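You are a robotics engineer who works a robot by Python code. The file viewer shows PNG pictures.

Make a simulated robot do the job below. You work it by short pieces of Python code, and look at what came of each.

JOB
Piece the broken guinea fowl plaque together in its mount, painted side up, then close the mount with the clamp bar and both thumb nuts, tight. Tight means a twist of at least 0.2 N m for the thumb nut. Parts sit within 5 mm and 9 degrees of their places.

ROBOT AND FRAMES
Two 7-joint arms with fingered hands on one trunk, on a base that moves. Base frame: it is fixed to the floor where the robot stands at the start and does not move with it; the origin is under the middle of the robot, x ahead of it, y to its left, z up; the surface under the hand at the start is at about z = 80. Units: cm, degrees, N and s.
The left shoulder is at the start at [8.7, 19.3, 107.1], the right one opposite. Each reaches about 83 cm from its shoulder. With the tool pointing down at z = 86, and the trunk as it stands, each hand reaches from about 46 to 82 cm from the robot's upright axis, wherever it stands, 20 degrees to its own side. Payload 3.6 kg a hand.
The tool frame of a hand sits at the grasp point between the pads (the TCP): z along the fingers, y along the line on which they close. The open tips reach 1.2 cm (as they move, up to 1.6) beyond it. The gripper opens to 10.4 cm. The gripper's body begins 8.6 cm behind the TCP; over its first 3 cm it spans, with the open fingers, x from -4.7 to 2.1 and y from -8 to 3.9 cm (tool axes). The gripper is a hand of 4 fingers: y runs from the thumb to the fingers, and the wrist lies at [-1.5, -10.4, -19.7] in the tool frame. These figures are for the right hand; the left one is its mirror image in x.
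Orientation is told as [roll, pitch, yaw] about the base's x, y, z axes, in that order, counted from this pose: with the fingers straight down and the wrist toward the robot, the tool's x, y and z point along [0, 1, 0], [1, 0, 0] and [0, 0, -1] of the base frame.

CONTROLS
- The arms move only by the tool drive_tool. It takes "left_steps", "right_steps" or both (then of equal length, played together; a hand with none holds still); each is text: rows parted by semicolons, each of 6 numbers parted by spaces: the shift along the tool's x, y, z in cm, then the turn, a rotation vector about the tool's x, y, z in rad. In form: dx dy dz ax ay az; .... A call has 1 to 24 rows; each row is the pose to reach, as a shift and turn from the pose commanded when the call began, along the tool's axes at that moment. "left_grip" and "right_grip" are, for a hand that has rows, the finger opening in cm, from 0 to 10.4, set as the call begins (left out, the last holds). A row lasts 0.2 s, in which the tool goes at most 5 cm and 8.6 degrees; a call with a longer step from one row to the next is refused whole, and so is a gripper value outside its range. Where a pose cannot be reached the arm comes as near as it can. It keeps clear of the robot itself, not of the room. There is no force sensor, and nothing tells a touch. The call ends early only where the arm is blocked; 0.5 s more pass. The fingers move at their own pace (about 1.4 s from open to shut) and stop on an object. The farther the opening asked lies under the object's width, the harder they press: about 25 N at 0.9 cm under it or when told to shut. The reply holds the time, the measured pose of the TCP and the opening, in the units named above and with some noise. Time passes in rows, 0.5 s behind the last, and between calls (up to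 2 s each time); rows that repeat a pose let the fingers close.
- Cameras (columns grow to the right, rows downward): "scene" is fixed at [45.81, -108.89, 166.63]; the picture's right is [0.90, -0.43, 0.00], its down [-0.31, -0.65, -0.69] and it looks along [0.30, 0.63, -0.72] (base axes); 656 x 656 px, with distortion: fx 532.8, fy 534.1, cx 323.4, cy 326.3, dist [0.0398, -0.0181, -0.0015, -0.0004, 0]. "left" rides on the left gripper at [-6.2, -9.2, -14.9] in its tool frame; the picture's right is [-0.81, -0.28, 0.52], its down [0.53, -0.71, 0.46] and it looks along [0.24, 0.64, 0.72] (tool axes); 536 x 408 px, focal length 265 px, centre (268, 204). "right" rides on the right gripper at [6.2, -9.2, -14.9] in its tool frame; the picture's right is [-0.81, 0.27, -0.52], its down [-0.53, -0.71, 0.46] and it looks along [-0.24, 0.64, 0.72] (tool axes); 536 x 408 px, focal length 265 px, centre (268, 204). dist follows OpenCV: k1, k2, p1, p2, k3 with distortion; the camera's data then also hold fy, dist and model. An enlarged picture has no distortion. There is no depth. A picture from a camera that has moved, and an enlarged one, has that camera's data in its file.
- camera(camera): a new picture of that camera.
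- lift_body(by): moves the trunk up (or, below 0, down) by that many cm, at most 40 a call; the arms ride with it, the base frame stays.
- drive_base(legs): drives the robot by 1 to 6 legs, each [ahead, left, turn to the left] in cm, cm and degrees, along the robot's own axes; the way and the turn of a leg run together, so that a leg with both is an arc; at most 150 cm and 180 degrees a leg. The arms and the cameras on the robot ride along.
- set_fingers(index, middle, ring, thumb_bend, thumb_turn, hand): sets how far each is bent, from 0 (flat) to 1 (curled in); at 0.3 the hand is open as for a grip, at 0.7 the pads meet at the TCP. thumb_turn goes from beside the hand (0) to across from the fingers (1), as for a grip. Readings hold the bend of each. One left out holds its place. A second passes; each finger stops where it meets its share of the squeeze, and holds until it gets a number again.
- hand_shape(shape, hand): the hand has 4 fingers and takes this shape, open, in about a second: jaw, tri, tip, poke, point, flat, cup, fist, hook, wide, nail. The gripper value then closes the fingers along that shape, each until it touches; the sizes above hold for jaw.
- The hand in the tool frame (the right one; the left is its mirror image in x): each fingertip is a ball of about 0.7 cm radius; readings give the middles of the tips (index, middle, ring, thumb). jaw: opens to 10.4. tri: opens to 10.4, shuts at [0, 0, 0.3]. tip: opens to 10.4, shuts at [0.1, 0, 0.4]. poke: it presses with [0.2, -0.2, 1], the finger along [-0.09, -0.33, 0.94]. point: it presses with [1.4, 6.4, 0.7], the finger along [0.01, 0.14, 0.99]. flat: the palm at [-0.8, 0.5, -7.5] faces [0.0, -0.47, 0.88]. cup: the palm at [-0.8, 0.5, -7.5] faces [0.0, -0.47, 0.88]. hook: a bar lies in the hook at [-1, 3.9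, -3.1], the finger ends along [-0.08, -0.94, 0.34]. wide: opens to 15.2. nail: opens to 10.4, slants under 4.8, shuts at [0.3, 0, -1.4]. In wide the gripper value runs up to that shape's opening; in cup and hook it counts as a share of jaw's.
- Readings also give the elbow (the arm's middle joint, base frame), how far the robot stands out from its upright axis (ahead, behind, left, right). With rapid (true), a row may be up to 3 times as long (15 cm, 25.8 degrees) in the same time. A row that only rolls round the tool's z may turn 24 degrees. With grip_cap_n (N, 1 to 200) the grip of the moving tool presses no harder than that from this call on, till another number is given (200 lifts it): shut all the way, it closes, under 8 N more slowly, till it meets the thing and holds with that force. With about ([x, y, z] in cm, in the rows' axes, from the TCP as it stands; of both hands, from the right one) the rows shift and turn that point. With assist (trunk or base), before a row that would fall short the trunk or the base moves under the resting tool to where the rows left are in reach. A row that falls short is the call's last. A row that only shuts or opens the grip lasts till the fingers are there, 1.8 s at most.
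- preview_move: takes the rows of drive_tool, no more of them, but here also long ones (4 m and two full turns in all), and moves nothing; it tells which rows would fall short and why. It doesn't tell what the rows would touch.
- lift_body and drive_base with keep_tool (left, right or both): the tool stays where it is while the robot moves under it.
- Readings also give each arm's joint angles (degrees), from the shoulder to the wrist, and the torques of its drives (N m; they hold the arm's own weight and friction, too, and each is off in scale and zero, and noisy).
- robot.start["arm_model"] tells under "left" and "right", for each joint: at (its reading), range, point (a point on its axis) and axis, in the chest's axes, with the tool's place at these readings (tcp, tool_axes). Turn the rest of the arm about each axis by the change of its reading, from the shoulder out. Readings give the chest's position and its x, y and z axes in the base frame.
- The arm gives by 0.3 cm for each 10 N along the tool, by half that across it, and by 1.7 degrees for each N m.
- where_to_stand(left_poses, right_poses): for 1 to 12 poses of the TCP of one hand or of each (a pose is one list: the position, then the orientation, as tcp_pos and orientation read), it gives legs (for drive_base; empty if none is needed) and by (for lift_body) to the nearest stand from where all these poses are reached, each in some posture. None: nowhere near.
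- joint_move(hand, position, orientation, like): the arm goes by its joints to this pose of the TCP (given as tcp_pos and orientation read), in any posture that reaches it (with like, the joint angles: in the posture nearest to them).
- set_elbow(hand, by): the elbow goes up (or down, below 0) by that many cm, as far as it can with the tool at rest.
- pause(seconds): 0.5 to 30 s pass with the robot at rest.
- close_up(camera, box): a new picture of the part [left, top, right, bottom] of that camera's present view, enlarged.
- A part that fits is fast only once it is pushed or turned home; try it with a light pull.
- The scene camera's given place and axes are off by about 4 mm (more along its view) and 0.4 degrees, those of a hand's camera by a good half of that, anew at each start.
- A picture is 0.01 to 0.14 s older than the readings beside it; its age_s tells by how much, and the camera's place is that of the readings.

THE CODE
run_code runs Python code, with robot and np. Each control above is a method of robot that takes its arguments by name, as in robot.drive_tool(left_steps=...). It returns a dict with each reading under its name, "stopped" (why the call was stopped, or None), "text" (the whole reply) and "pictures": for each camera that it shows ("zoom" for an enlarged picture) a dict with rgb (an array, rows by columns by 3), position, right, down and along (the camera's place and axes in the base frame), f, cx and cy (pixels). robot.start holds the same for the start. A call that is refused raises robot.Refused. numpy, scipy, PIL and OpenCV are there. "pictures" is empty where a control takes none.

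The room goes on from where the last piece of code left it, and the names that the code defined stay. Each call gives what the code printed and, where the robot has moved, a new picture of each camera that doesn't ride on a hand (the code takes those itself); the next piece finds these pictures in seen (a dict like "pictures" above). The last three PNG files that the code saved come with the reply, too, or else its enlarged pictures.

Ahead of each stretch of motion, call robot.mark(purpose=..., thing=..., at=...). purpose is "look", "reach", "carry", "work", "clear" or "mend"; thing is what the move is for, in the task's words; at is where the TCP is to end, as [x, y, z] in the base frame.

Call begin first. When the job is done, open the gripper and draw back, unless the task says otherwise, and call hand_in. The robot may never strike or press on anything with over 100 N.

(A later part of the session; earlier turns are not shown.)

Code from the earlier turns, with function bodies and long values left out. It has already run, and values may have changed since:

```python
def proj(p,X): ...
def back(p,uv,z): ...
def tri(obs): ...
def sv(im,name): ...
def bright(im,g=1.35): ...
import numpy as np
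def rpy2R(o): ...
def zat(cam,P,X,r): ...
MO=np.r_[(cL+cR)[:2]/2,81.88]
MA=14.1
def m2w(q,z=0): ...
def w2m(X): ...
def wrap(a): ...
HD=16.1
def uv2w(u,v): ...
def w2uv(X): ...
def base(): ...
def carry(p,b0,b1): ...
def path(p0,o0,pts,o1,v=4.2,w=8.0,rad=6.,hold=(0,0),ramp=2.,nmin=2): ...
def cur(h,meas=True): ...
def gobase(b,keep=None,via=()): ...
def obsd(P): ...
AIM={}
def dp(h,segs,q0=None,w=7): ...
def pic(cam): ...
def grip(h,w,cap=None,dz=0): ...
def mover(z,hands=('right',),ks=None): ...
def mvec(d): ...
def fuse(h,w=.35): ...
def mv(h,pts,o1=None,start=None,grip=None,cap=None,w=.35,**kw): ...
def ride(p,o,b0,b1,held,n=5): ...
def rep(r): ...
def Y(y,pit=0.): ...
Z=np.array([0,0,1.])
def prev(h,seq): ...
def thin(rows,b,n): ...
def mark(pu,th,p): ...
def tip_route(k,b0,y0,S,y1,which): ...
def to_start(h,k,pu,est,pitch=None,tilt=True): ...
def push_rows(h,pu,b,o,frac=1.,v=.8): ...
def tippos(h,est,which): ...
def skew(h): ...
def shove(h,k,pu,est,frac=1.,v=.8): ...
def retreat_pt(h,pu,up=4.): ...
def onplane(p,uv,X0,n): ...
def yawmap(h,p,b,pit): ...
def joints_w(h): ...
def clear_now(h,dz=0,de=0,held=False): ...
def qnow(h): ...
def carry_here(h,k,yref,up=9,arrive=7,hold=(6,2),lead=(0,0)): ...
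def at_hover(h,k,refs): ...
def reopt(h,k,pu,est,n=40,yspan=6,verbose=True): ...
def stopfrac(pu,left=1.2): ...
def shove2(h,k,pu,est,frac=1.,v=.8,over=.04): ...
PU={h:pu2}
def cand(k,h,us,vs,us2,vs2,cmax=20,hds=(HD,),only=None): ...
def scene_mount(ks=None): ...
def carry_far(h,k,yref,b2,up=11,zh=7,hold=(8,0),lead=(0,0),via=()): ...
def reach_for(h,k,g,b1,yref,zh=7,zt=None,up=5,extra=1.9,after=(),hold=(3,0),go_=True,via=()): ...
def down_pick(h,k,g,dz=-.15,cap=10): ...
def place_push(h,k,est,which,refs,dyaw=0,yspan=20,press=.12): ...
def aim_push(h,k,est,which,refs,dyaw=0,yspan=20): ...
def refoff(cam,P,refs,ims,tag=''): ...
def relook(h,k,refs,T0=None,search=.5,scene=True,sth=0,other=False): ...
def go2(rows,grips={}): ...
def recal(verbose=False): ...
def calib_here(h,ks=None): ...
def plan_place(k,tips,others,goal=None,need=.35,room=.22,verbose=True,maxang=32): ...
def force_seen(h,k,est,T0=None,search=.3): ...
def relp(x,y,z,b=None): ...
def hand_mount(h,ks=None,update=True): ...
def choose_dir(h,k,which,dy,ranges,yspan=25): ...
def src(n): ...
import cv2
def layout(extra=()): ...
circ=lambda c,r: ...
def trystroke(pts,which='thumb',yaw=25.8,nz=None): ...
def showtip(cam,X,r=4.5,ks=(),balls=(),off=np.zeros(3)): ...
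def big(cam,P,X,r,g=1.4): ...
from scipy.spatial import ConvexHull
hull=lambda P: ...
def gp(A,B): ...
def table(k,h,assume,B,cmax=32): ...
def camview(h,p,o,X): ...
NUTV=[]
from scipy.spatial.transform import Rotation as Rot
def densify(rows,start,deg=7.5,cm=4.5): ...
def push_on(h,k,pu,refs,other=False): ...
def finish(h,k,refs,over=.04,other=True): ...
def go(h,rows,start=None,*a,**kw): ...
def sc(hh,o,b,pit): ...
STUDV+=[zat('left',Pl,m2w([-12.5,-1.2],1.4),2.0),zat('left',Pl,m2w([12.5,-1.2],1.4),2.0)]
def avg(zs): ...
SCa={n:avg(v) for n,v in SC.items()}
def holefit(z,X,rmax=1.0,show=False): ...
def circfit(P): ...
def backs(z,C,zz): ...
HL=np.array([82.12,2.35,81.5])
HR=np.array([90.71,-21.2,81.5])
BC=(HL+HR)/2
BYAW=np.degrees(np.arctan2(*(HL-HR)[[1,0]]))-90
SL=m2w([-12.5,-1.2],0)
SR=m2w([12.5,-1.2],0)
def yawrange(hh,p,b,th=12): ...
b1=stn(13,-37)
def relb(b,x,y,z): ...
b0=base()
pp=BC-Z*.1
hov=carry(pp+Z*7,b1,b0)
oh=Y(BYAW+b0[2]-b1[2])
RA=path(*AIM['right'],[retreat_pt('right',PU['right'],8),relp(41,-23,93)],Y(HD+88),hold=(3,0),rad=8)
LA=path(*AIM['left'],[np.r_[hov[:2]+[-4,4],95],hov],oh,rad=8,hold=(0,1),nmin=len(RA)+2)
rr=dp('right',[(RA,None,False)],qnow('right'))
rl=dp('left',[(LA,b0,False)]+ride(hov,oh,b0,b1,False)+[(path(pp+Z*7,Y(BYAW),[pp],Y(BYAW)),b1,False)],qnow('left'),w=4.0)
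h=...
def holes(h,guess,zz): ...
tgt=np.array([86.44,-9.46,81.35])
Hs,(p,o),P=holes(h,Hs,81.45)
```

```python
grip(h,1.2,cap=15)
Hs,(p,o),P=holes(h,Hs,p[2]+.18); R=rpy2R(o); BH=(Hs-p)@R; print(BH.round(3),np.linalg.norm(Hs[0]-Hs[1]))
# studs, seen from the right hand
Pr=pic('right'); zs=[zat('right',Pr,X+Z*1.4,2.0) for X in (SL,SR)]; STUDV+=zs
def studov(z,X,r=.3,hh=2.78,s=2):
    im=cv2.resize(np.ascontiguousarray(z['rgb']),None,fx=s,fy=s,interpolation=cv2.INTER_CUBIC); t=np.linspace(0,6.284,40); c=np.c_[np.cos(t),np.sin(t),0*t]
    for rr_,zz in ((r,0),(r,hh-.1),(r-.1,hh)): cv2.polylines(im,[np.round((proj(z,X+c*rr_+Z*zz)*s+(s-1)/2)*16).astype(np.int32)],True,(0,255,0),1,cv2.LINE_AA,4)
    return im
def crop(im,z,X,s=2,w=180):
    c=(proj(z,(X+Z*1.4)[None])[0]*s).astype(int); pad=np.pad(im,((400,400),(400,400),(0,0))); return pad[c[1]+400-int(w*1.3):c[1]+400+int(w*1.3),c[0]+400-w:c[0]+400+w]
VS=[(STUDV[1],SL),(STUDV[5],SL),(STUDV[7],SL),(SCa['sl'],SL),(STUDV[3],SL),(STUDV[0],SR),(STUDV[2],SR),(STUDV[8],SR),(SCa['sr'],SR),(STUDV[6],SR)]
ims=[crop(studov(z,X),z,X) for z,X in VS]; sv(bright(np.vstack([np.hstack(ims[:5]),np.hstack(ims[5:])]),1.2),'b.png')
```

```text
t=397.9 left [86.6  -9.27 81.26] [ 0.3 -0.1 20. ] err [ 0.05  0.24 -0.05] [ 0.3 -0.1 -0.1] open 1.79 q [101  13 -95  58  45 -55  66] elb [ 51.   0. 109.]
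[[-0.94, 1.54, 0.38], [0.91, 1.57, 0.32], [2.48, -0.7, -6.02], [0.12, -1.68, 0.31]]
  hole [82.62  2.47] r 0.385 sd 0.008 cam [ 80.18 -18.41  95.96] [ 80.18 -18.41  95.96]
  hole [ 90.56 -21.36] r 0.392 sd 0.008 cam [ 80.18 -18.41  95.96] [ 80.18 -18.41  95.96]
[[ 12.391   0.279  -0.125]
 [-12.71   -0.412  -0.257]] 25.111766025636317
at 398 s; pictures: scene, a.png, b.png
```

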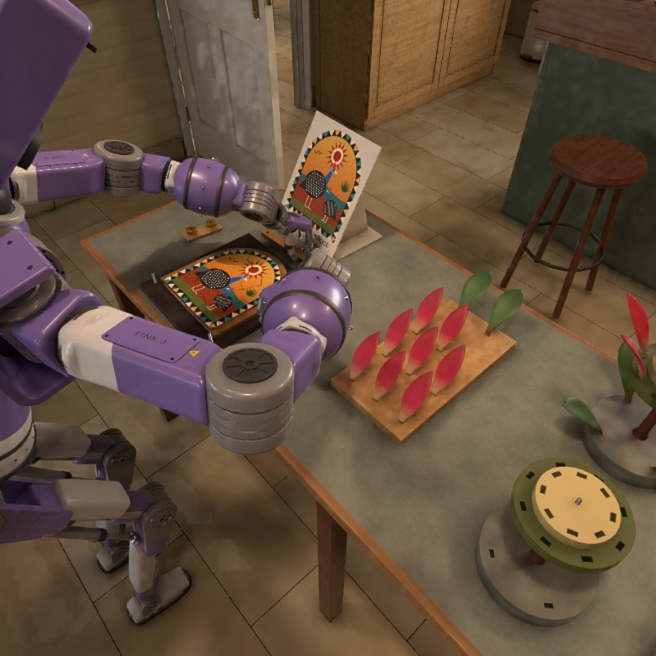

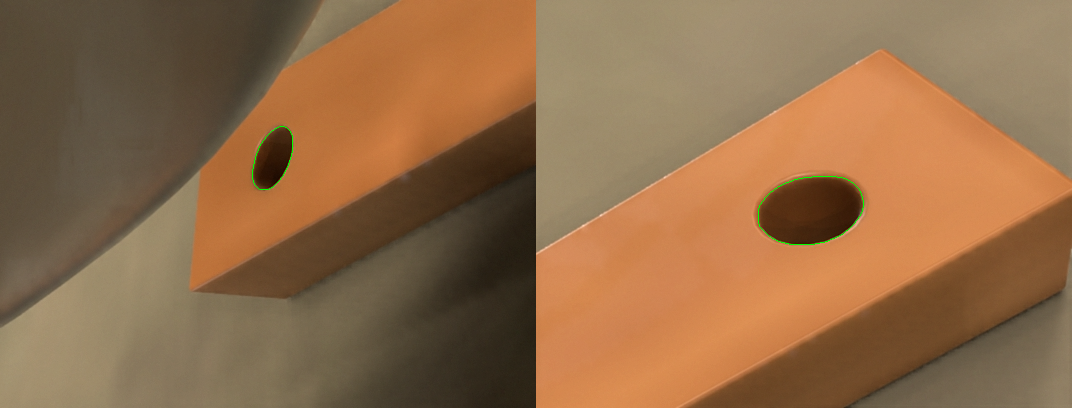

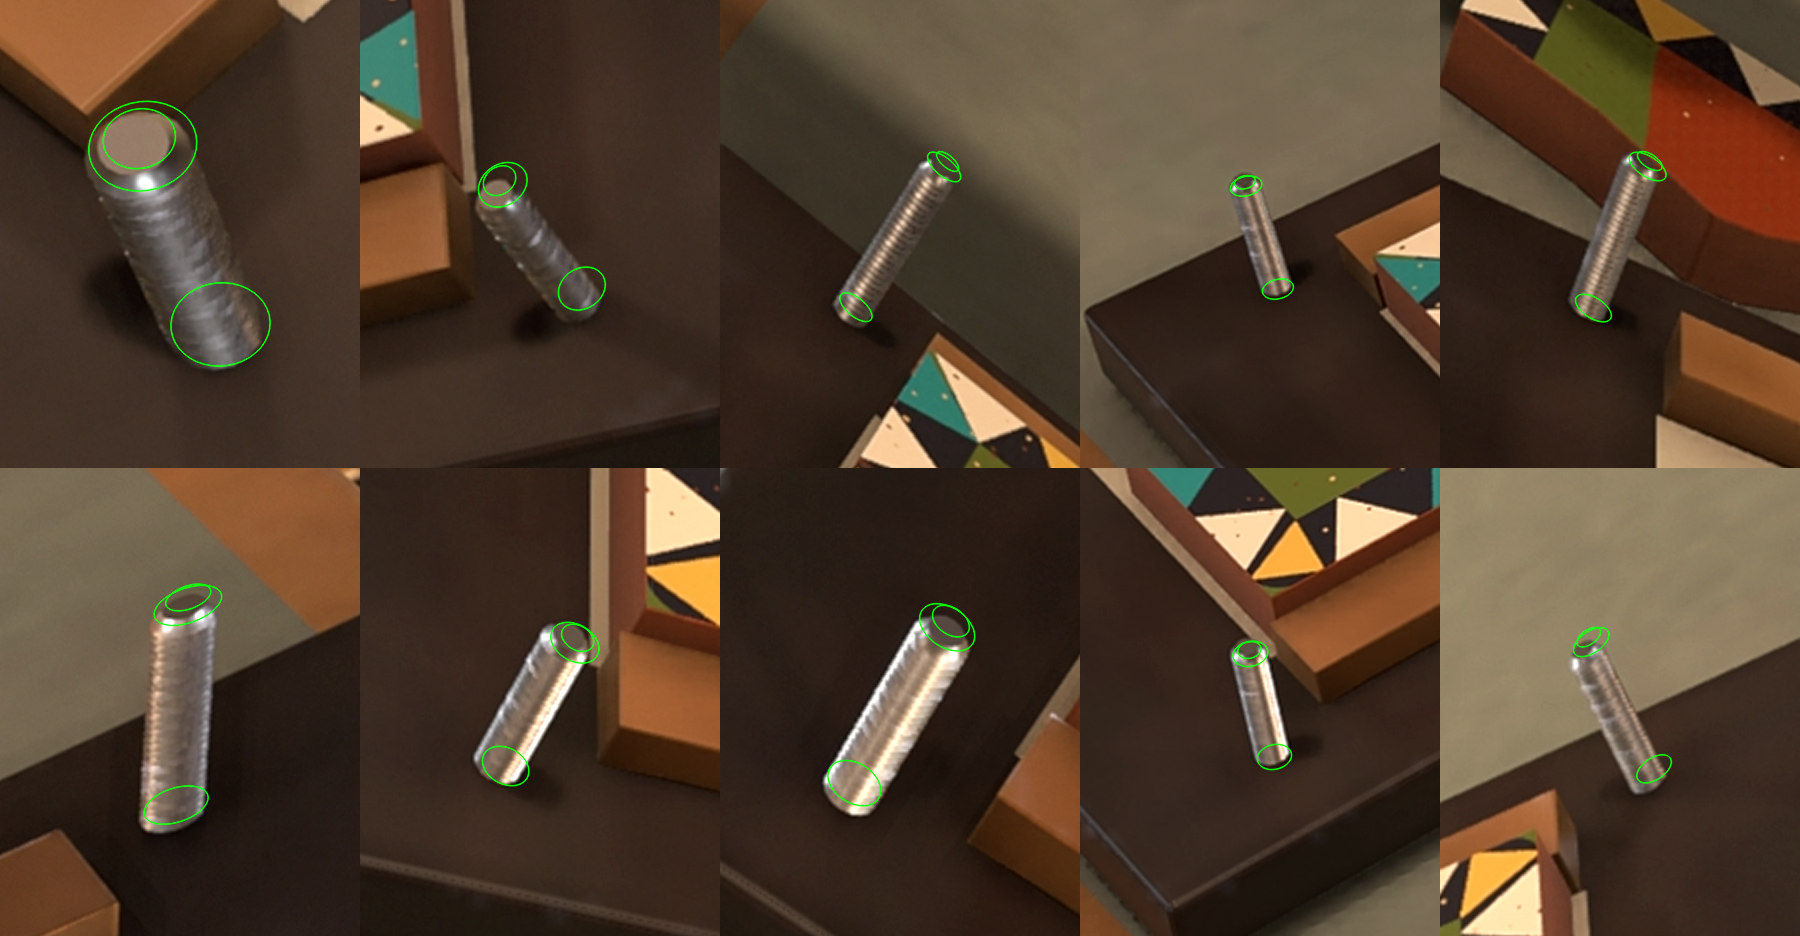

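```python
STH=2.75
def barpose(BH,gap,SL_=None,SR_=None):
    """TCP pose with the holes over the studs, the bar's underside gap above the stud tops"""
    sl=SL if SL_ is None else SL_; sr=SR if SR_ is None else SR_
    d=BH[0]-BH[1]; yaw=MA-180
    for i in range(3): v=rpy2R(Y(yaw))@d; yaw+=wrap(np.degrees(np.arctan2(*(sr-sl)[[1,0]])-np.arctan2(v[1],v[0])))
    c=(sl+sr)/2; c[2]=MO[2]+STH+gap+1.4; return c-rpy2R(Y(yaw))@BH.mean(0),Y(yaw)
fuse(h,.5); pq,oq=barpose(BH,2.7); p0,o0=AIM[h]; print(pq,oq)
C_=path(p0,o0,[p0+[-2.5,-.7,9.5],np.r_[uv2w(56,-31.5),91.5],pq],oq,hold=(4,0),rad=6,w=7.); print(len(C_))
r=dp(h,[(C_,None,False)],qnow(h),w=2); rep(r)
ends=np.array([[p_+rpy2R(o_)@[sx*14.2,sy*1.1,1.2] for sx in (-1,1) for sy in (-1,1)] for p_,o_ in C_]); od=obsd(ends.reshape(-1,3)); print({n:round(float(np.min(v)),1) for n,v in od.items()}); print(np.array([w2uv(e[:2]) for e in ends.reshape(-1,3)]).min(0))
if prev(h,thin(C_,base(),20)+[(pq-Z*4.2,oq,base())]) and r['clear'][0]>1 and np.min(od['card'])>1.5:
    mark('carry','clamp bar',pq-Z*4); go(h,C_); Pl=pic('left'); Pr=pic('right'); sv(Pl['rgb'],'b.png'); sv(Pr['rgb'],'c.png')
```

```text
[ 54.00576511 -17.26878925  88.84600805] [   0.            0.         -164.36400532]
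30
  cost 12 margin 26 clear 2.6 card psi [90, 90, 90, 90, 90, 90, 90, 90, 90, 90, 90, 95, 95, 95, 95] end q [111, 27, -101, 102, 118, -89, -108]
{'petal': 22.5, 'board': 21.4, 'stand': 54.9, 'card': 5.7}
[ 45.88376477 -47.2667872 ]
  preview: ok
t=404.6 left [ 53.87 -17.24  88.86] [ 1.000e-01  0.000e+00 -1.642e+02] err [-0.14  0.03  0.01] [0.1 0.  0.2] open 1.73 q [ 103   28  -90  103  112  -96 -104] elb [ 47.   7. 111.]
at 405 s; pictures: scene, b.png, c.png
```

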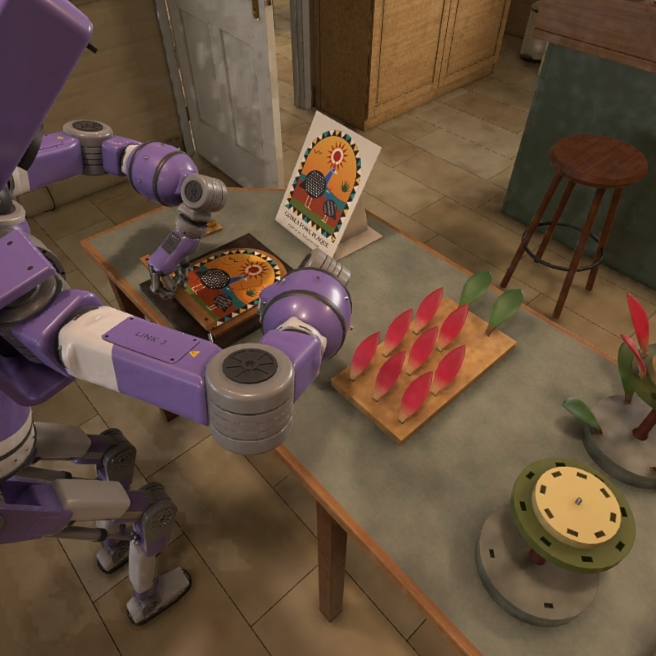

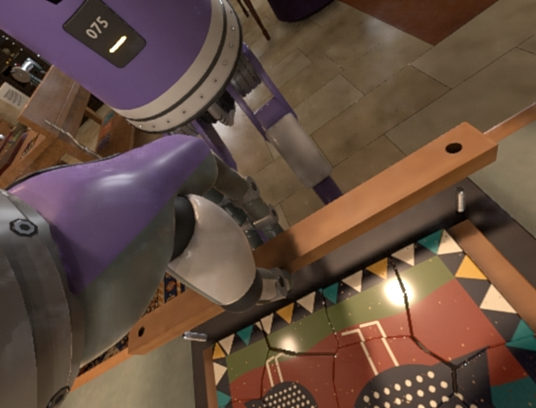

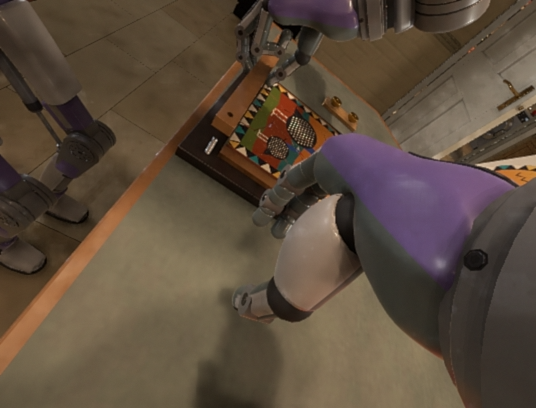

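```python
from scipy.ndimage import map_coordinates
SB=MO[2]-.06
def studsil(z,X,n=160):
    t=np.linspace(0,6.284,48); c=np.c_[np.cos(t),np.sin(t),0*t]; X=np.r_[X[:2],SB]
    Q=np.vstack([proj(z,X+c*r_+Z*zz) for r_,zz in ((.3,0),(.3,2.69),(.19,2.81))]); Q=Q[ConvexHull(Q).vertices]
    Qc=np.vstack([Q,Q[:1]]); s=np.r_[0,np.cumsum(np.linalg.norm(np.diff(Qc,axis=0),axis=1))]; u=np.linspace(0,s[-1],n,endpoint=False); Pn=np.c_[np.interp(u,s,Qc[:,0]),np.interp(u,s,Qc[:,1])]
    T=np.roll(Pn,-1,0)-np.roll(Pn,1,0); T/=np.linalg.norm(T,axis=1)[:,None]; N=np.c_[T[:,1],-T[:,0]]; N*=np.sign(((Pn-Pn.mean(0))*N).sum(1))[:,None]; return Pn,N
def studfit(z,X,rng=.45,hide=None):
    im=cv2.GaussianBlur(np.sqrt(z['rgb'].astype(np.float32)),(0,0),.8); Pn,N=studsil(z,X); s=z['f']/((X-z['position'])@z['along']); e=max(1.5,.03*s)
    if hide is not None: keep=np.array([cv2.pointPolygonTest(hide.astype(np.float32),(float(q[0]),float(q[1])),True)<-.15*s for q in Pn]); Pn,N=Pn[keep],N[keep]
    ax=proj(z,(X+Z*2.7)[None])[0]-proj(z,X[None])[0]; ax/=np.linalg.norm(ax); w=1+2*np.abs(N@ax)
    smp=lambda Q:np.stack([map_coordinates(im[...,c],[Q[...,1],Q[...,0]],order=1,mode='nearest') for c in range(3)],-1)
    def score(D):
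        Q=Pn[None]+D[:,None]; a,b,c=smp(Q-N*e),smp(Q+N*e),smp(Q+N*e*3); g=np.linalg.norm(a-b,axis=-1); bg=np.linalg.norm(b-c,axis=-1)
        return ((np.minimum(g,2.5)-np.minimum(bg,2.5)*1.2)*w).sum(1)/w.sum()
    gr=np.arange(-rng*s,rng*s,max(1,.02*s)); D=np.stack(np.meshgrid(gr,gr),-1).reshape(-1,2); d=D[score(D).argmax()]
    gr=np.arange(-2,2.01,.25); D=d+np.stack(np.meshgrid(gr,gr),-1).reshape(-1,2); sc_=score(D); d=D[sc_.argmax()]
    im2=cv2.resize(np.ascontiguousarray(z['rgb']),None,fx=2,fy=2,interpolation=cv2.INTER_CUBIC)
    for q in Pn+d: cv2.circle(im2,tuple(np.round((q*2+.5)*16).astype(int).tolist()),10,(0,255,0),-1,cv2.LINE_AA,4)
    M=np.r_[X[:2],SB+1.4]; uv=proj(z,M[None])[0]+d; return uv,sc_.max(),crop(im2,z,np.r_[back(z,uv,M[2])[:2],SB])
def holeobs(z,X):
    C=holefit(z,X,rmax=.85); c,r,sd=circfit(backs(z,C,X[2])[:,:2]); im2=cv2.resize(np.ascontiguousarray(z['rgb']),None,fx=2,fy=2,interpolation=cv2.INTER_CUBIC); cv2.polylines(im2,[(C*2).astype(np.int32)],True,(0,255,0),1)
    return proj(z,np.r_[c,X[2]][None])[0],(r,sd),crop(im2,z,np.r_[c,X[2]-1.4])
def barlook(want,r=2.2):
    p,o=cur('left'); R=rpy2R(o); W={'A':p+R@BH[0],'B':p+R@BH[1],'L':SL,'R':SR}; OB=[]; ims=[]
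    for cam,names in want.items():
        P=pic(cam)
        for n in names:
            X=W[n]+(Z*1.4 if n in 'LR' else 0); z=zat(cam,P,X,r if n in 'LR' else 1.6)
            try:
                if n in 'LR':
                    box=np.array([p+R@(BH.mean(0)+(BH[0]-BH[1])/25.1*sx*14.1+[0,sy*1.1,zz]) for sx in (-1,1) for sy in (-1,1) for zz in (0,1.4)]); Q=proj(z,box)
                    uv,q,im=studfit(z,W[n],hide=Q[ConvexHull(Q).vertices])
                else: uv,q,im=holeobs(z,X)
            except Exception as e: print(cam,n,'failed',e); continue
            print('  ',cam,n,'off',(back(z,uv,X[2] if n in 'AB' else SB+1.4)-X)[:2].round(2),np.round(q,3)); OB.append((cam,n,z,uv)); ims.append(cv2.putText(im.copy(),cam+' '+n,(5,22),0,.7,(0,255,255),2))
    while len(ims)%5: ims.append(ims[0]*0)
    sv(bright(np.vstack([np.hstack(ims[i:i+5]) for i in range(0,len(ims),5)]),1.2),'a.png'); return OB,W
OB,W=barlook({'left':'ABLR','right':'ABR','scene':'ABR'})
```

```text
left A off [ 0.21 -0.24] [0.384 0.009]
   left B off [-0.13 -0.01] [0.398 0.005]
   left L off [0.05 0.24] 1.657
   left R off [0.06 0.18] 1.685
   right A off [0.14 0.05] [0.379 0.008]
   right B off [1.77 0.52] [2.764 0.153]
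   right R off [ 0.07 -0.1 ] 1.374
   scene A off [0.2  0.22] [0.389 0.008]
   scene B off [-0.03  0.09] [0.392 0.011]
   scene R off [-0.01  0.12] 0.996
at 405 s; pictures: a.png
```

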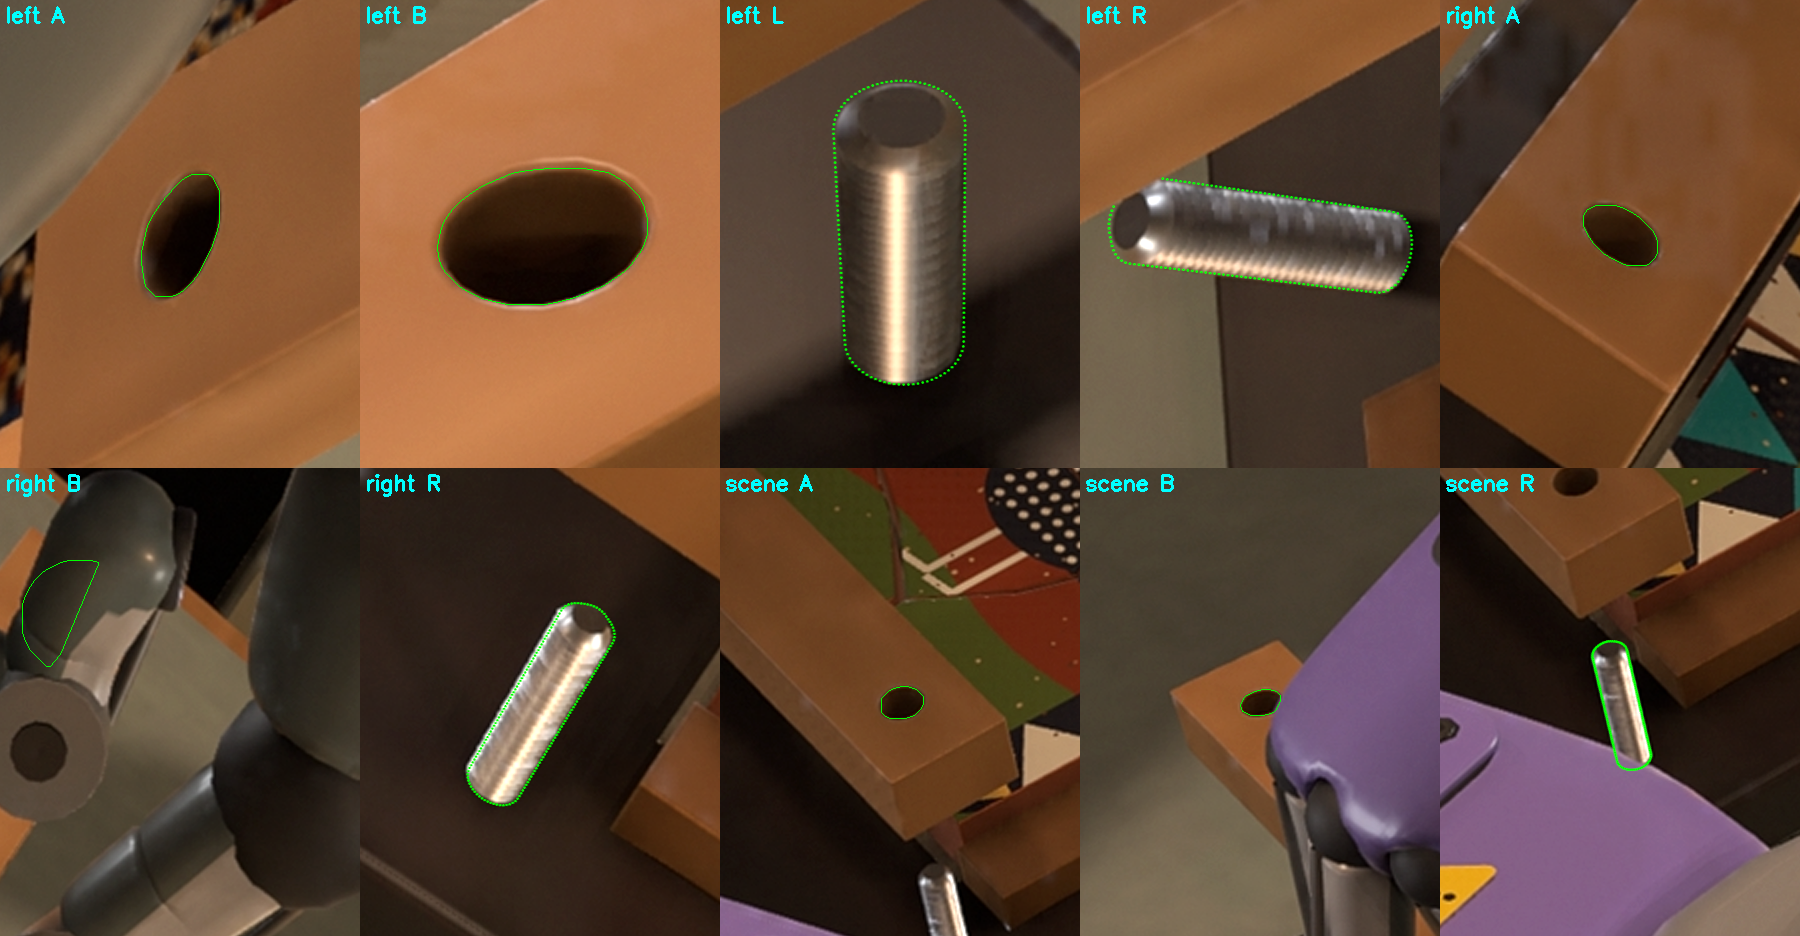

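```python
from scipy.optimize import least_squares
SOB=[('scene',n,SCa[m],studfit(SCa[m],X)[0]) for n,m,X in (('L','sl',SL),('R','sr',SR))]
def barsolve(OB,W,zsd=.4,verbose=True):
    OB=[o for o in OB if not(o[0]=='scene' and o[1] in 'LR')]+SOB; cams=['left','right','scene']
    def un(x): return dict(A=W['A']+x[0:3],B=W['B']+x[3:6],L=np.r_[SL[:2]+x[6:8],SB+1.4],R=np.r_[SR[:2]+x[8:10],SB+1.4]),{c:(x[10+6*i:13+6*i],x[13+6*i:16+6*i]) for i,c in enumerate(cams)}
    def res(x):
        Q,C=un(x); r=[x[0:6]/np.array([.6,.6,zsd]*2),x[6:10]/.1,[(np.linalg.norm(Q['A']-Q['B'])-np.linalg.norm(Q['L']-Q['R']))/.01]]
        for c in cams: r+=[C[c][0]/(.15 if c!='scene' else .1),C[c][1]/.15]
        for c,n,z,uv in OB:
            X=z['position']+Rot.from_rotvec(np.radians(C[c][1])).apply(Q[n]-C[c][0]-z['position']); s=z['f']/((X-z['position'])@z['along']); r.append((proj(z,X[None])[0]-uv)/s/(.02 if c!='scene' else .03))
        return np.concatenate(r)
    s=least_squares(res,np.zeros(28)); Q,C=un(s.x); cov=np.linalg.inv(s.jac.T@s.jac); Rm=np.array([w2m(MO+[1,0,0])-w2m(MO),w2m(MO+[0,1,0])-w2m(MO)]).T
    out={}
    for a,b,ia,ib in (('A','R',0,8),('B','L',3,6)):
        d=Rm@(Q[a]-Q[b])[:2]; J=np.zeros((2,28)); J[:,ia:ia+2]=Rm; J[:,ib:ib+2]=-Rm; out[a]=d
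        if verbose: print('  hole %s - stud (mount X,Y)'%a,d.round(2),'+-',np.sqrt(np.diag(J@cov@J.T)).round(2),'gap under the bar %.2f +- %.2f'%(Q[a][2]-1.4-(SB+2.81),np.sqrt(cov[ia+2,ia+2])))
    if verbose: print('  chi2 %.1f'%(2*s.cost),'studs',w2m(Q['L']).round(2),w2m(Q['R']).round(2),{c:C[c][0].round(2).tolist() for c in cams})
    return Q,C,out
OB=[o for o in OB if o[:2]!=('right','B')]; Q,C,out=barsolve(OB,W)
```

```text
hole A - stud (mount X,Y) [0.15 0.06] +- [0.02 0.02] gap under the bar 2.88 +- 0.03
  hole B - stud (mount X,Y) [ 0.16 -0.27] +- [0.02 0.03] gap under the bar 2.92 +- 0.04
  chi2 5.7 studs [-12.54  -1.17] [12.48 -1.19] {'left': [-0.07, -0.16, -0.04], 'right': [-0.0, 0.06, 0.02], 'scene': [0.0, -0.02, 0.0]}
at 405 s; pictures: none, as the robot has not moved
```

```python
SL[:2]=Q['L'][:2]; SR[:2]=Q['R'][:2]
def barstep(out,dz,gain=1.,v=.8,first=.6):
    dm=-(out['A']+out['B'])/2*gain; dyaw=-np.degrees((out['A'][1]-out['B'][1])/25.05)*gain; p0,o0=AIM[h]; d=mvec(dm); print('  shift',dm.round(2),'yaw %.2f'%dyaw)
    n=int(max(3,np.ceil(abs(dz)/v)+1)); t=np.arange(1,n+1)/n; s=np.minimum(1,t/first); s=s*s*(3-2*s); e=t*t*(3-2*t)
    go(h,[(p0+d*a+Z*dz*b,o0+[0,0,dyaw*a]) for a,b in zip(s,e)],w=0)
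BH=(np.array([Q['A'],Q['B']])-C['left'][0]-cur(h)[0])@rpy2R(cur(h)[1]); print(BH.round(2))
barstep(out,-2.5); OB,W=barlook({'left':'ABLR','right':'AR','scene':'AB'}); Q,C,out=barsolve(OB,W)
```

```text
[[ 1.241e+01  1.000e-02 -3.800e-01]
 [-1.262e+01 -4.300e-01 -4.600e-01]]
  shift [-0.16  0.11] yaw -0.76
t=405.9 left [ 53.95 -16.96  86.44] [ 1.000e-01  0.000e+00 -1.653e+02] err [-0.08  0.12  0.09] [ 0.1  0.  -0.2] open 1.73 q [ 101   27  -92  100  110  -95 -108] elb [ 47.   7. 110.]
   left A off [0.12 0.09] [0.381 0.01 ]
   left B off [ 0.04 -0.05] [0.391 0.006]
   left L off [0.03 0.11] 1.866
   left R off [ 0.06 -0.04] 1.784
   right A off [ 0.1  -0.48] [0.37  0.006]
   right R off [ 0.06 -0.16] 1.199
   scene A off [-0.05 -0.21] [0.388 0.005]
   scene B off [-0.08 -0.26] [0.393 0.008]
  hole A - stud (mount X,Y) [-0.12  0.04] +- [0.02 0.02] gap under the bar 0.32 +- 0.02
  hole B - stud (mount X,Y) [-0.12  0.12] +- [0.02 0.03] gap under the bar 0.37 +- 0.04
  chi2 5.2 studs [-12.56  -1.15] [12.48 -1.17] {'left': [-0.07, -0.07, -0.11], 'right': [-0.0, 0.07, 0.04], 'scene': [0.0, -0.02, 0.0]}
at 406 s; pictures: scene, a.png
```

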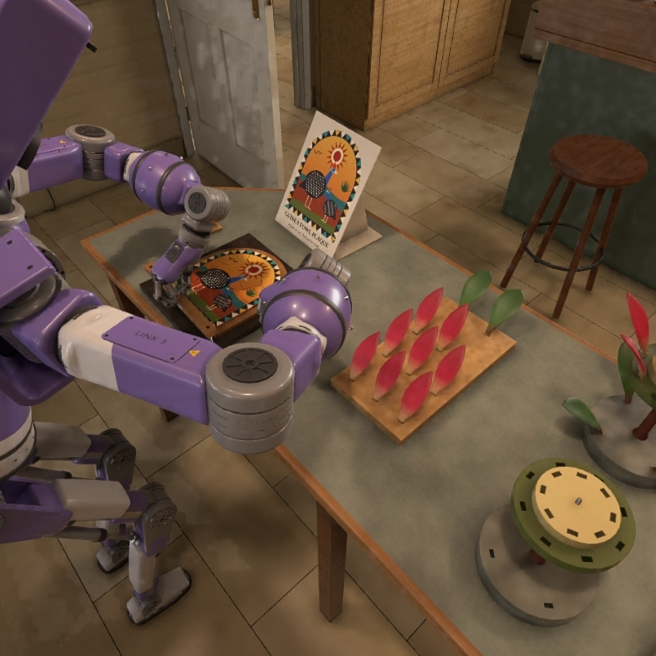

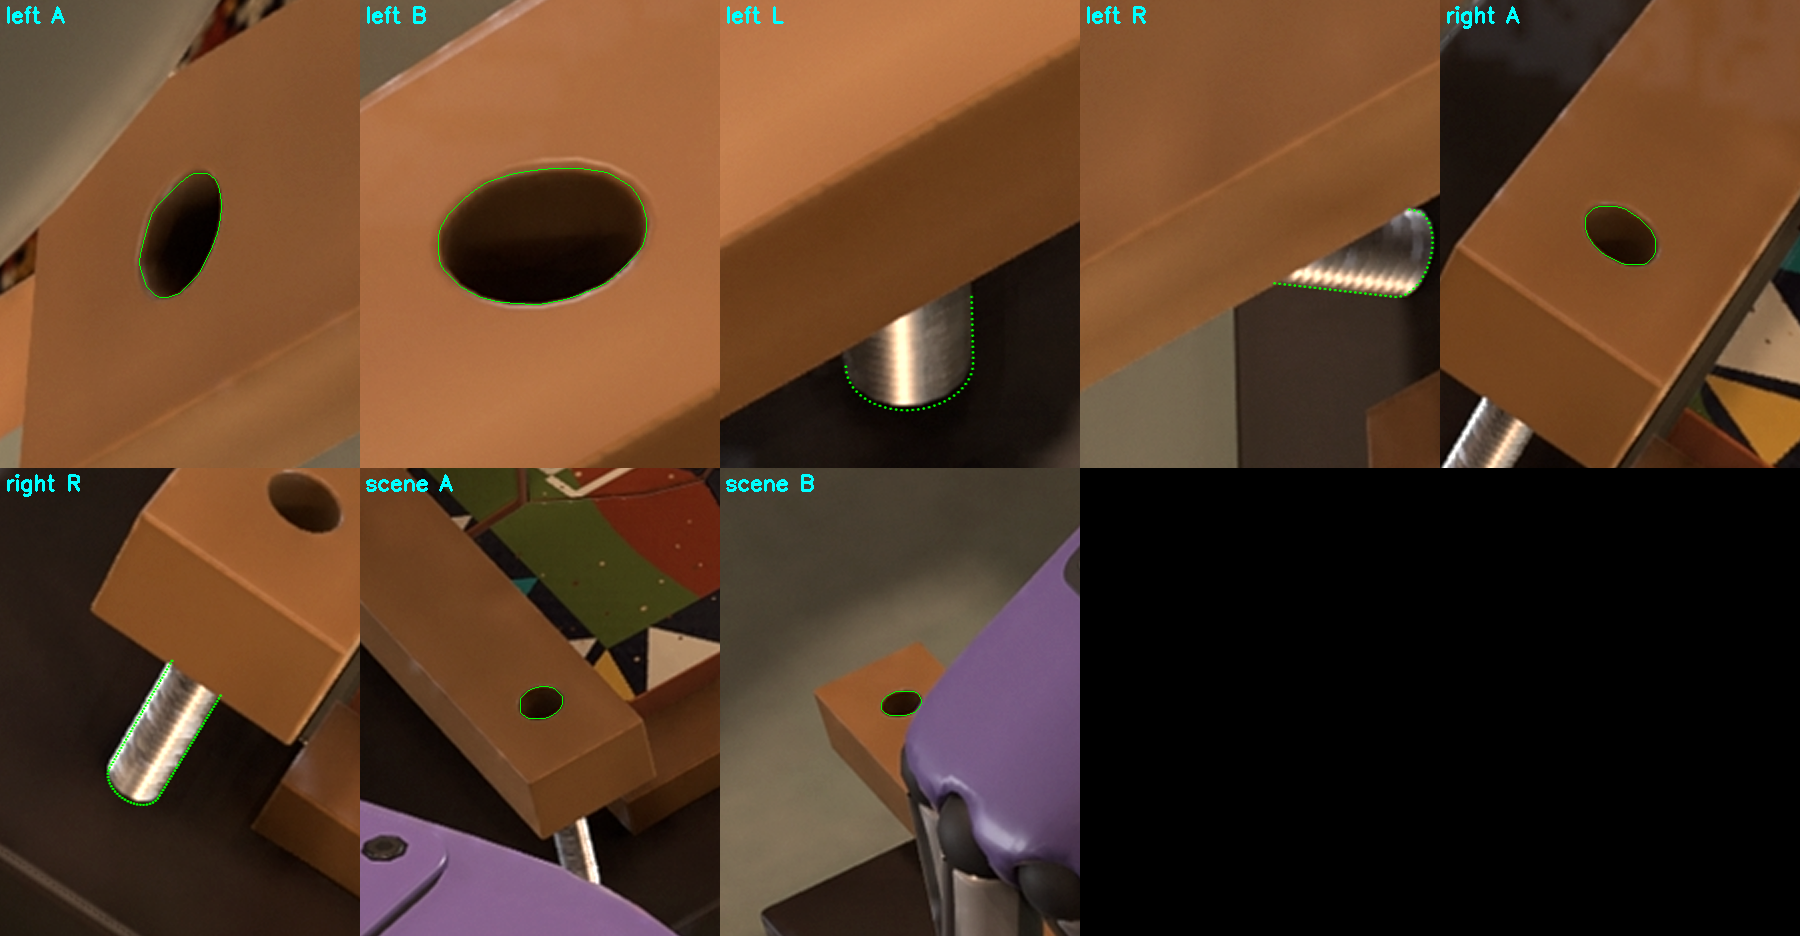

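```python
dm=-(out['A']+out['B'])/2*.9; dyaw=-np.degrees((out['A'][1]-out['B'][1])/25.05)*.8; p0,o0=AIM[h]; d=mvec(dm)
go(h,[(p0+d+Z*dz,o0+[0,0,dyaw]) for dz in (-.08,-.25,-.55,-.9,-1.25,-1.45)],w=0)
OB,W=barlook({'left':'AB','right':'AR','scene':'AB'}); Q,C,out=barsolve(OB,W); sv(pic('left')['rgb'],'b.png')
```

```text
t=407.5 left [ 54.03 -17.    84.98] [ 1.000e-01  0.000e+00 -1.653e+02] err [0.05 0.2  0.08] [ 0.1  0.  -0.4] open 1.73 q [ 100   27  -93  100  108  -94 -108] elb [ 47.   7. 109.]
   left A off [0.01 0.2 ] [0.374 0.011]
   left B off [-0.01 -0.11] [0.386 0.006]
   right A off [-0.05 -0.52] [0.376 0.006]
   right R off [ 0.04 -0.14] 1.714
   scene A off [-0.2  -0.28] [0.386 0.008]
   scene B off [-0.23 -0.29] [0.386 0.006]
  hole A - stud (mount X,Y) [-0.03 -0.05] +- [0.08 0.02] gap under the bar -1.15 +- 0.08
  hole B - stud (mount X,Y) [-0.03  0.06] +- [0.08 0.05] gap under the bar -1.11 +- 0.08
  chi2 2.4 studs [-12.57  -1.16] [12.48 -1.16] {'left': [-0.07, -0.09, -0.02], 'right': [0.0, 0.06, 0.05], 'scene': [0.01, -0.01, -0.0]}
at 407 s; pictures: scene, a.png, b.png
```

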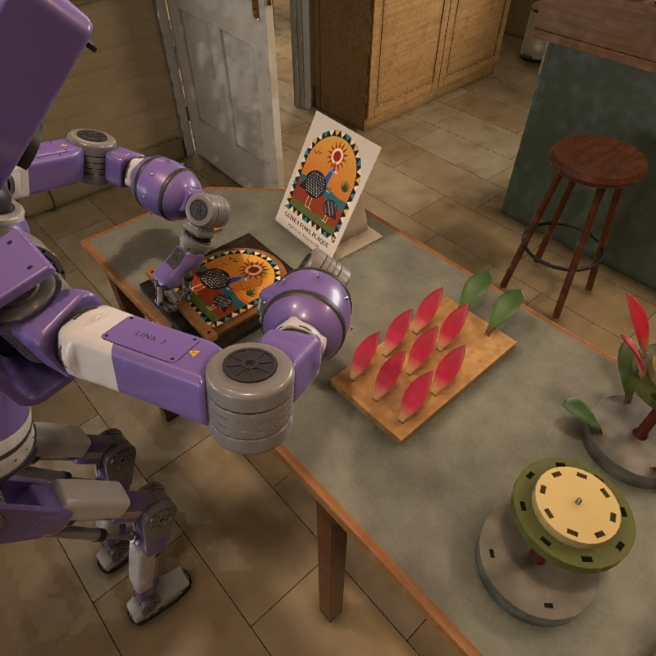

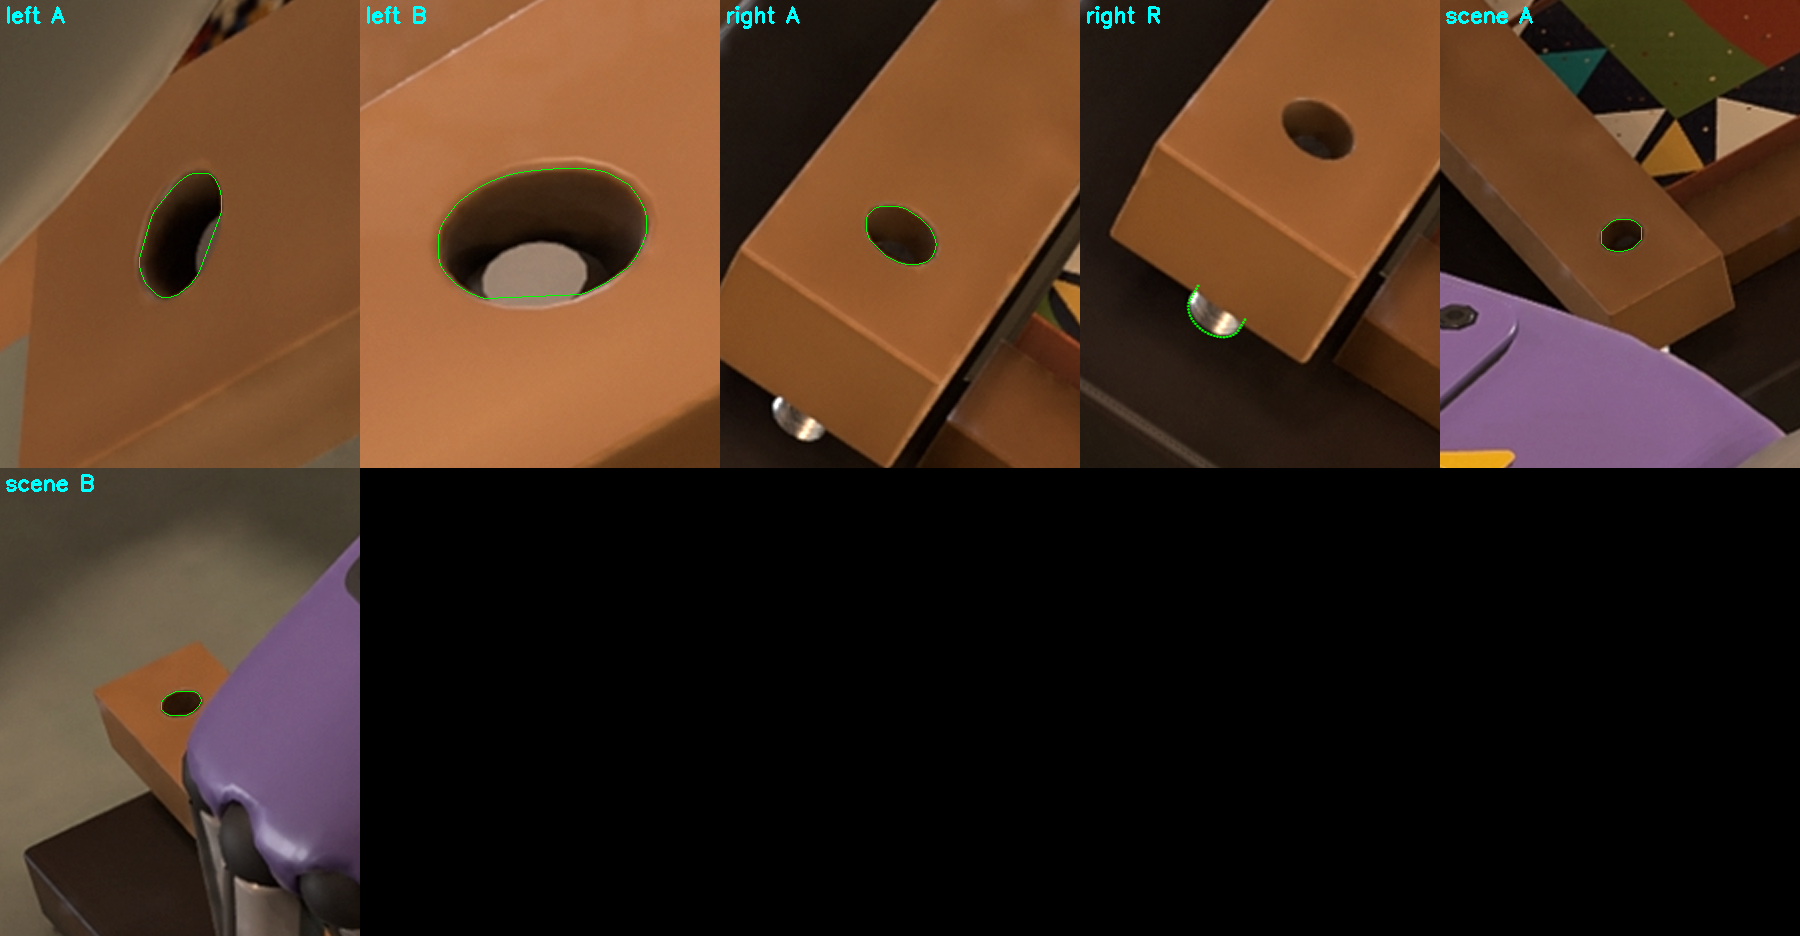

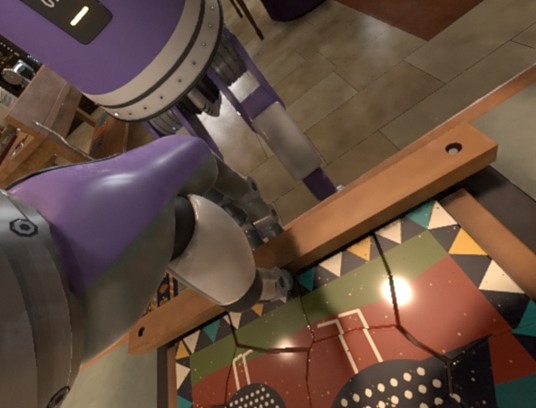

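```python
grip(h,3.6,cap=15,dz=-.1)
Pl=pic('left'); Pr=pic('right'); Ps=pic('scene'); sv(Pl['rgb'],'b.png')
zs=[zat('left',Pl,SL+Z*1.6,2.2),zat('left',Pl,SR+Z*1.6,2.2),zat('right',Pr,SR+Z*1.6,2.2)]
def barov(z,X,zb=0,s=1):
    im=np.ascontiguousarray(z['rgb']).copy(); sg=np.sign(w2m(X)[0]); cm=w2m(X)
    for zz,c in ((SB+zb,(0,160,255)),(SB+zb+1.4,(0,255,0))):
        Q_=np.array([np.r_[m2w(cm+[sg*a,b],0)[:2],zz] for a,b in ((-4,1.1),(1.6,1.1),(1.6,-1.1),(-4,-1.1))]); cv2.polylines(im,[np.round(proj(z,Q_)).astype(np.int32)],False,c,1)
    return im
sv(bright(np.hstack([barov(z,X) for z,X in zip(zs,(SL,SR,SR))]),1.2),'a.png')
```

```text
t=408.8 left [ 53.96 -17.08  84.91] [ 1.000e-01  0.000e+00 -1.653e+02] err [-0.02  0.12  0.11] [ 0.1  0.  -0.4] open 3.43 q [ 100   27  -93  100  108  -94 -108] elb [ 47.   7. 109.]
[[-0.88, 2.49, 0.38], [0.9, 2.52, 0.44], [2.53, -0.74, -5.54], [-0.01, -2.53, 0.29]]
at 409 s; pictures: scene, b.png, a.png
```

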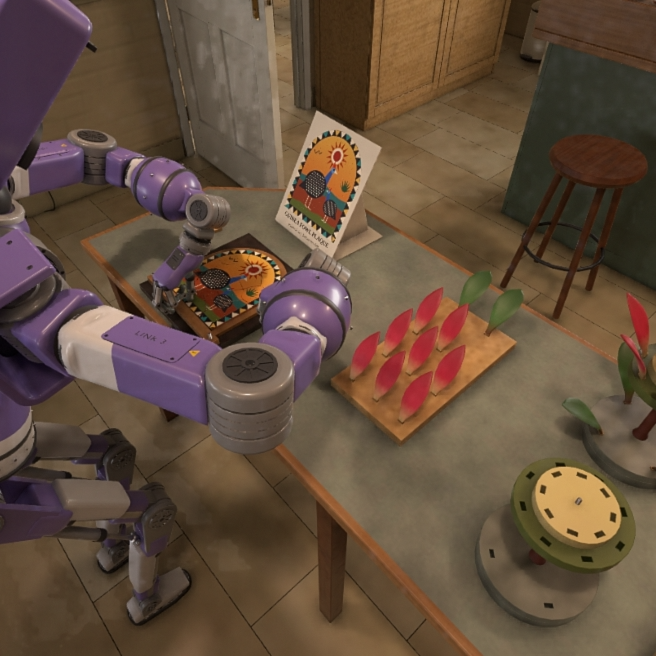

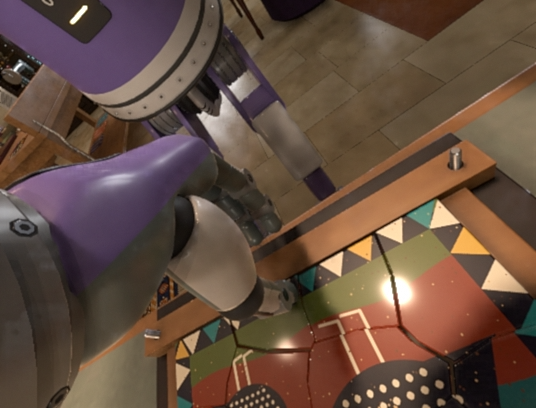

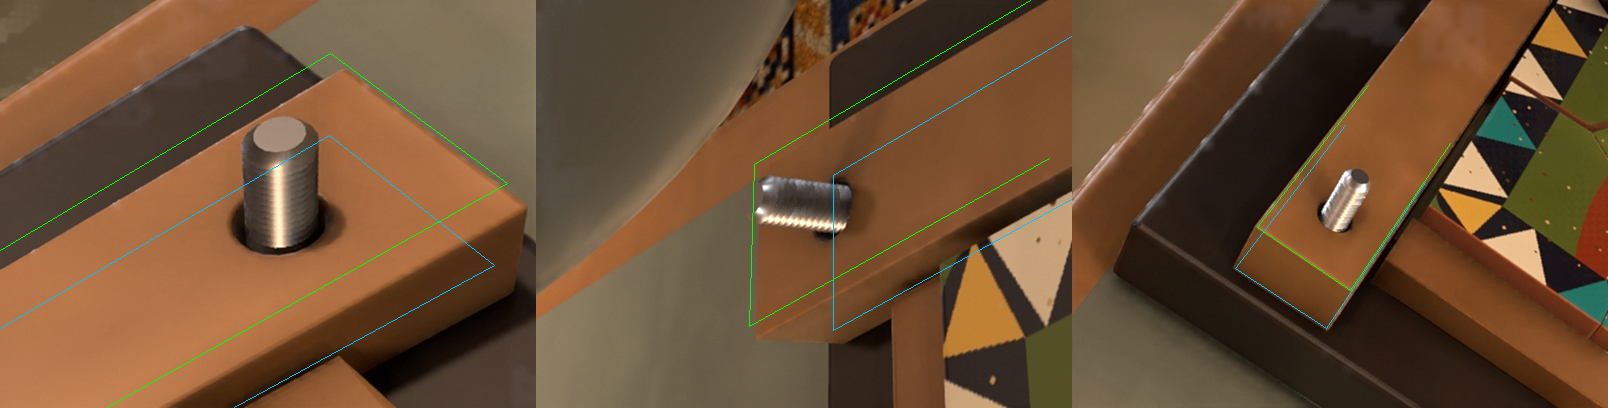

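```python
def hgt(z,top,bot,X):
    r=least_squares(lambda x:np.r_[proj(z,np.array([[x[0],x[1],SB+2.81]]))[0]-top,proj(z,np.array([[x[0],x[1],SB+2.81-x[2]]]))[0]-bot],[X[0],X[1],1.4]); return r.x[2].round(2)
print('stud above bar',hgt(zs[0],(279.5,134),(280,226),SL),hgt(zs[2],(1359-1072,176),(1336-1072,218),SR))
def brass(z):
    hsv=cv2.cvtColor(cv2.GaussianBlur(np.ascontiguousarray(z['rgb']),(0,0),1),cv2.COLOR_RGB2HSV).astype(float); return hsv
def nutpts(X,r=1.35,hh=1.05,ph=0,n=12):
    t=np.radians(ph)+np.arange(n+1)*2*np.pi/n; c=np.c_[np.cos(t),np.sin(t),0*t]; return X+c*r,X+c*r-Z*hh
ob1=[(NUTV[0],(258,664-408)),(NUTV[3],(276,199)),(SCa['n1'],(1642-1312,330))]; ob2=[(NUTV[1],(797-536,631-408)),(NUTV[4],(805-536,208)),(SCa['n1'],(1760-1312,288))]
print(tri(ob1),tri(ob2))
N1=np.array(tri(ob1)[0]); N2=np.array(tri(ob2)[0])
def nutov(z,X,uv=None,s=2,**kw):
    im=cv2.resize(np.ascontiguousarray(z['rgb']),None,fx=s,fy=s,interpolation=cv2.INTER_CUBIC); d=0 if uv is None else np.array(uv)-proj(z,X[None])[0]
    for Q_,c in zip(nutpts(X,n=36,**kw),((0,255,0),(0,160,255))): cv2.polylines(im,[np.round(((proj(z,Q_)+d)*s+.5)*16).astype(np.int32)],False,c,1,cv2.LINE_AA,4)
    Q_=nutpts(X-Z*1.5,r=.7,n=36)[0]; cv2.polylines(im,[np.round(((proj(z,Q_)+d)*s+.5)*16).astype(np.int32)],False,(255,0,255),1,cv2.LINE_AA,4)
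    return crop(im,z,X-Z*2,w=290)
sv(bright(np.hstack([nutov(ob1[0][0],N1,ob1[0][1]),nutov(ob1[1][0],N1,ob1[1][1]),nutov(NUTV[2],N2,(1409-1072,135))]),1.3),'a.png')
```

```text
stud above bar 1.52 1.36
(array([64.52559973, 11.45412543, 82.51921052]), [0.05123011093010312, 0.05045151075610544, 0.027201086194651284]) (array([70.13059959, 12.23175881, 82.48382201]), [0.06742957050812819, 0.06508338972079382, 0.02738306767109287])
at 409 s; pictures: a.png
```

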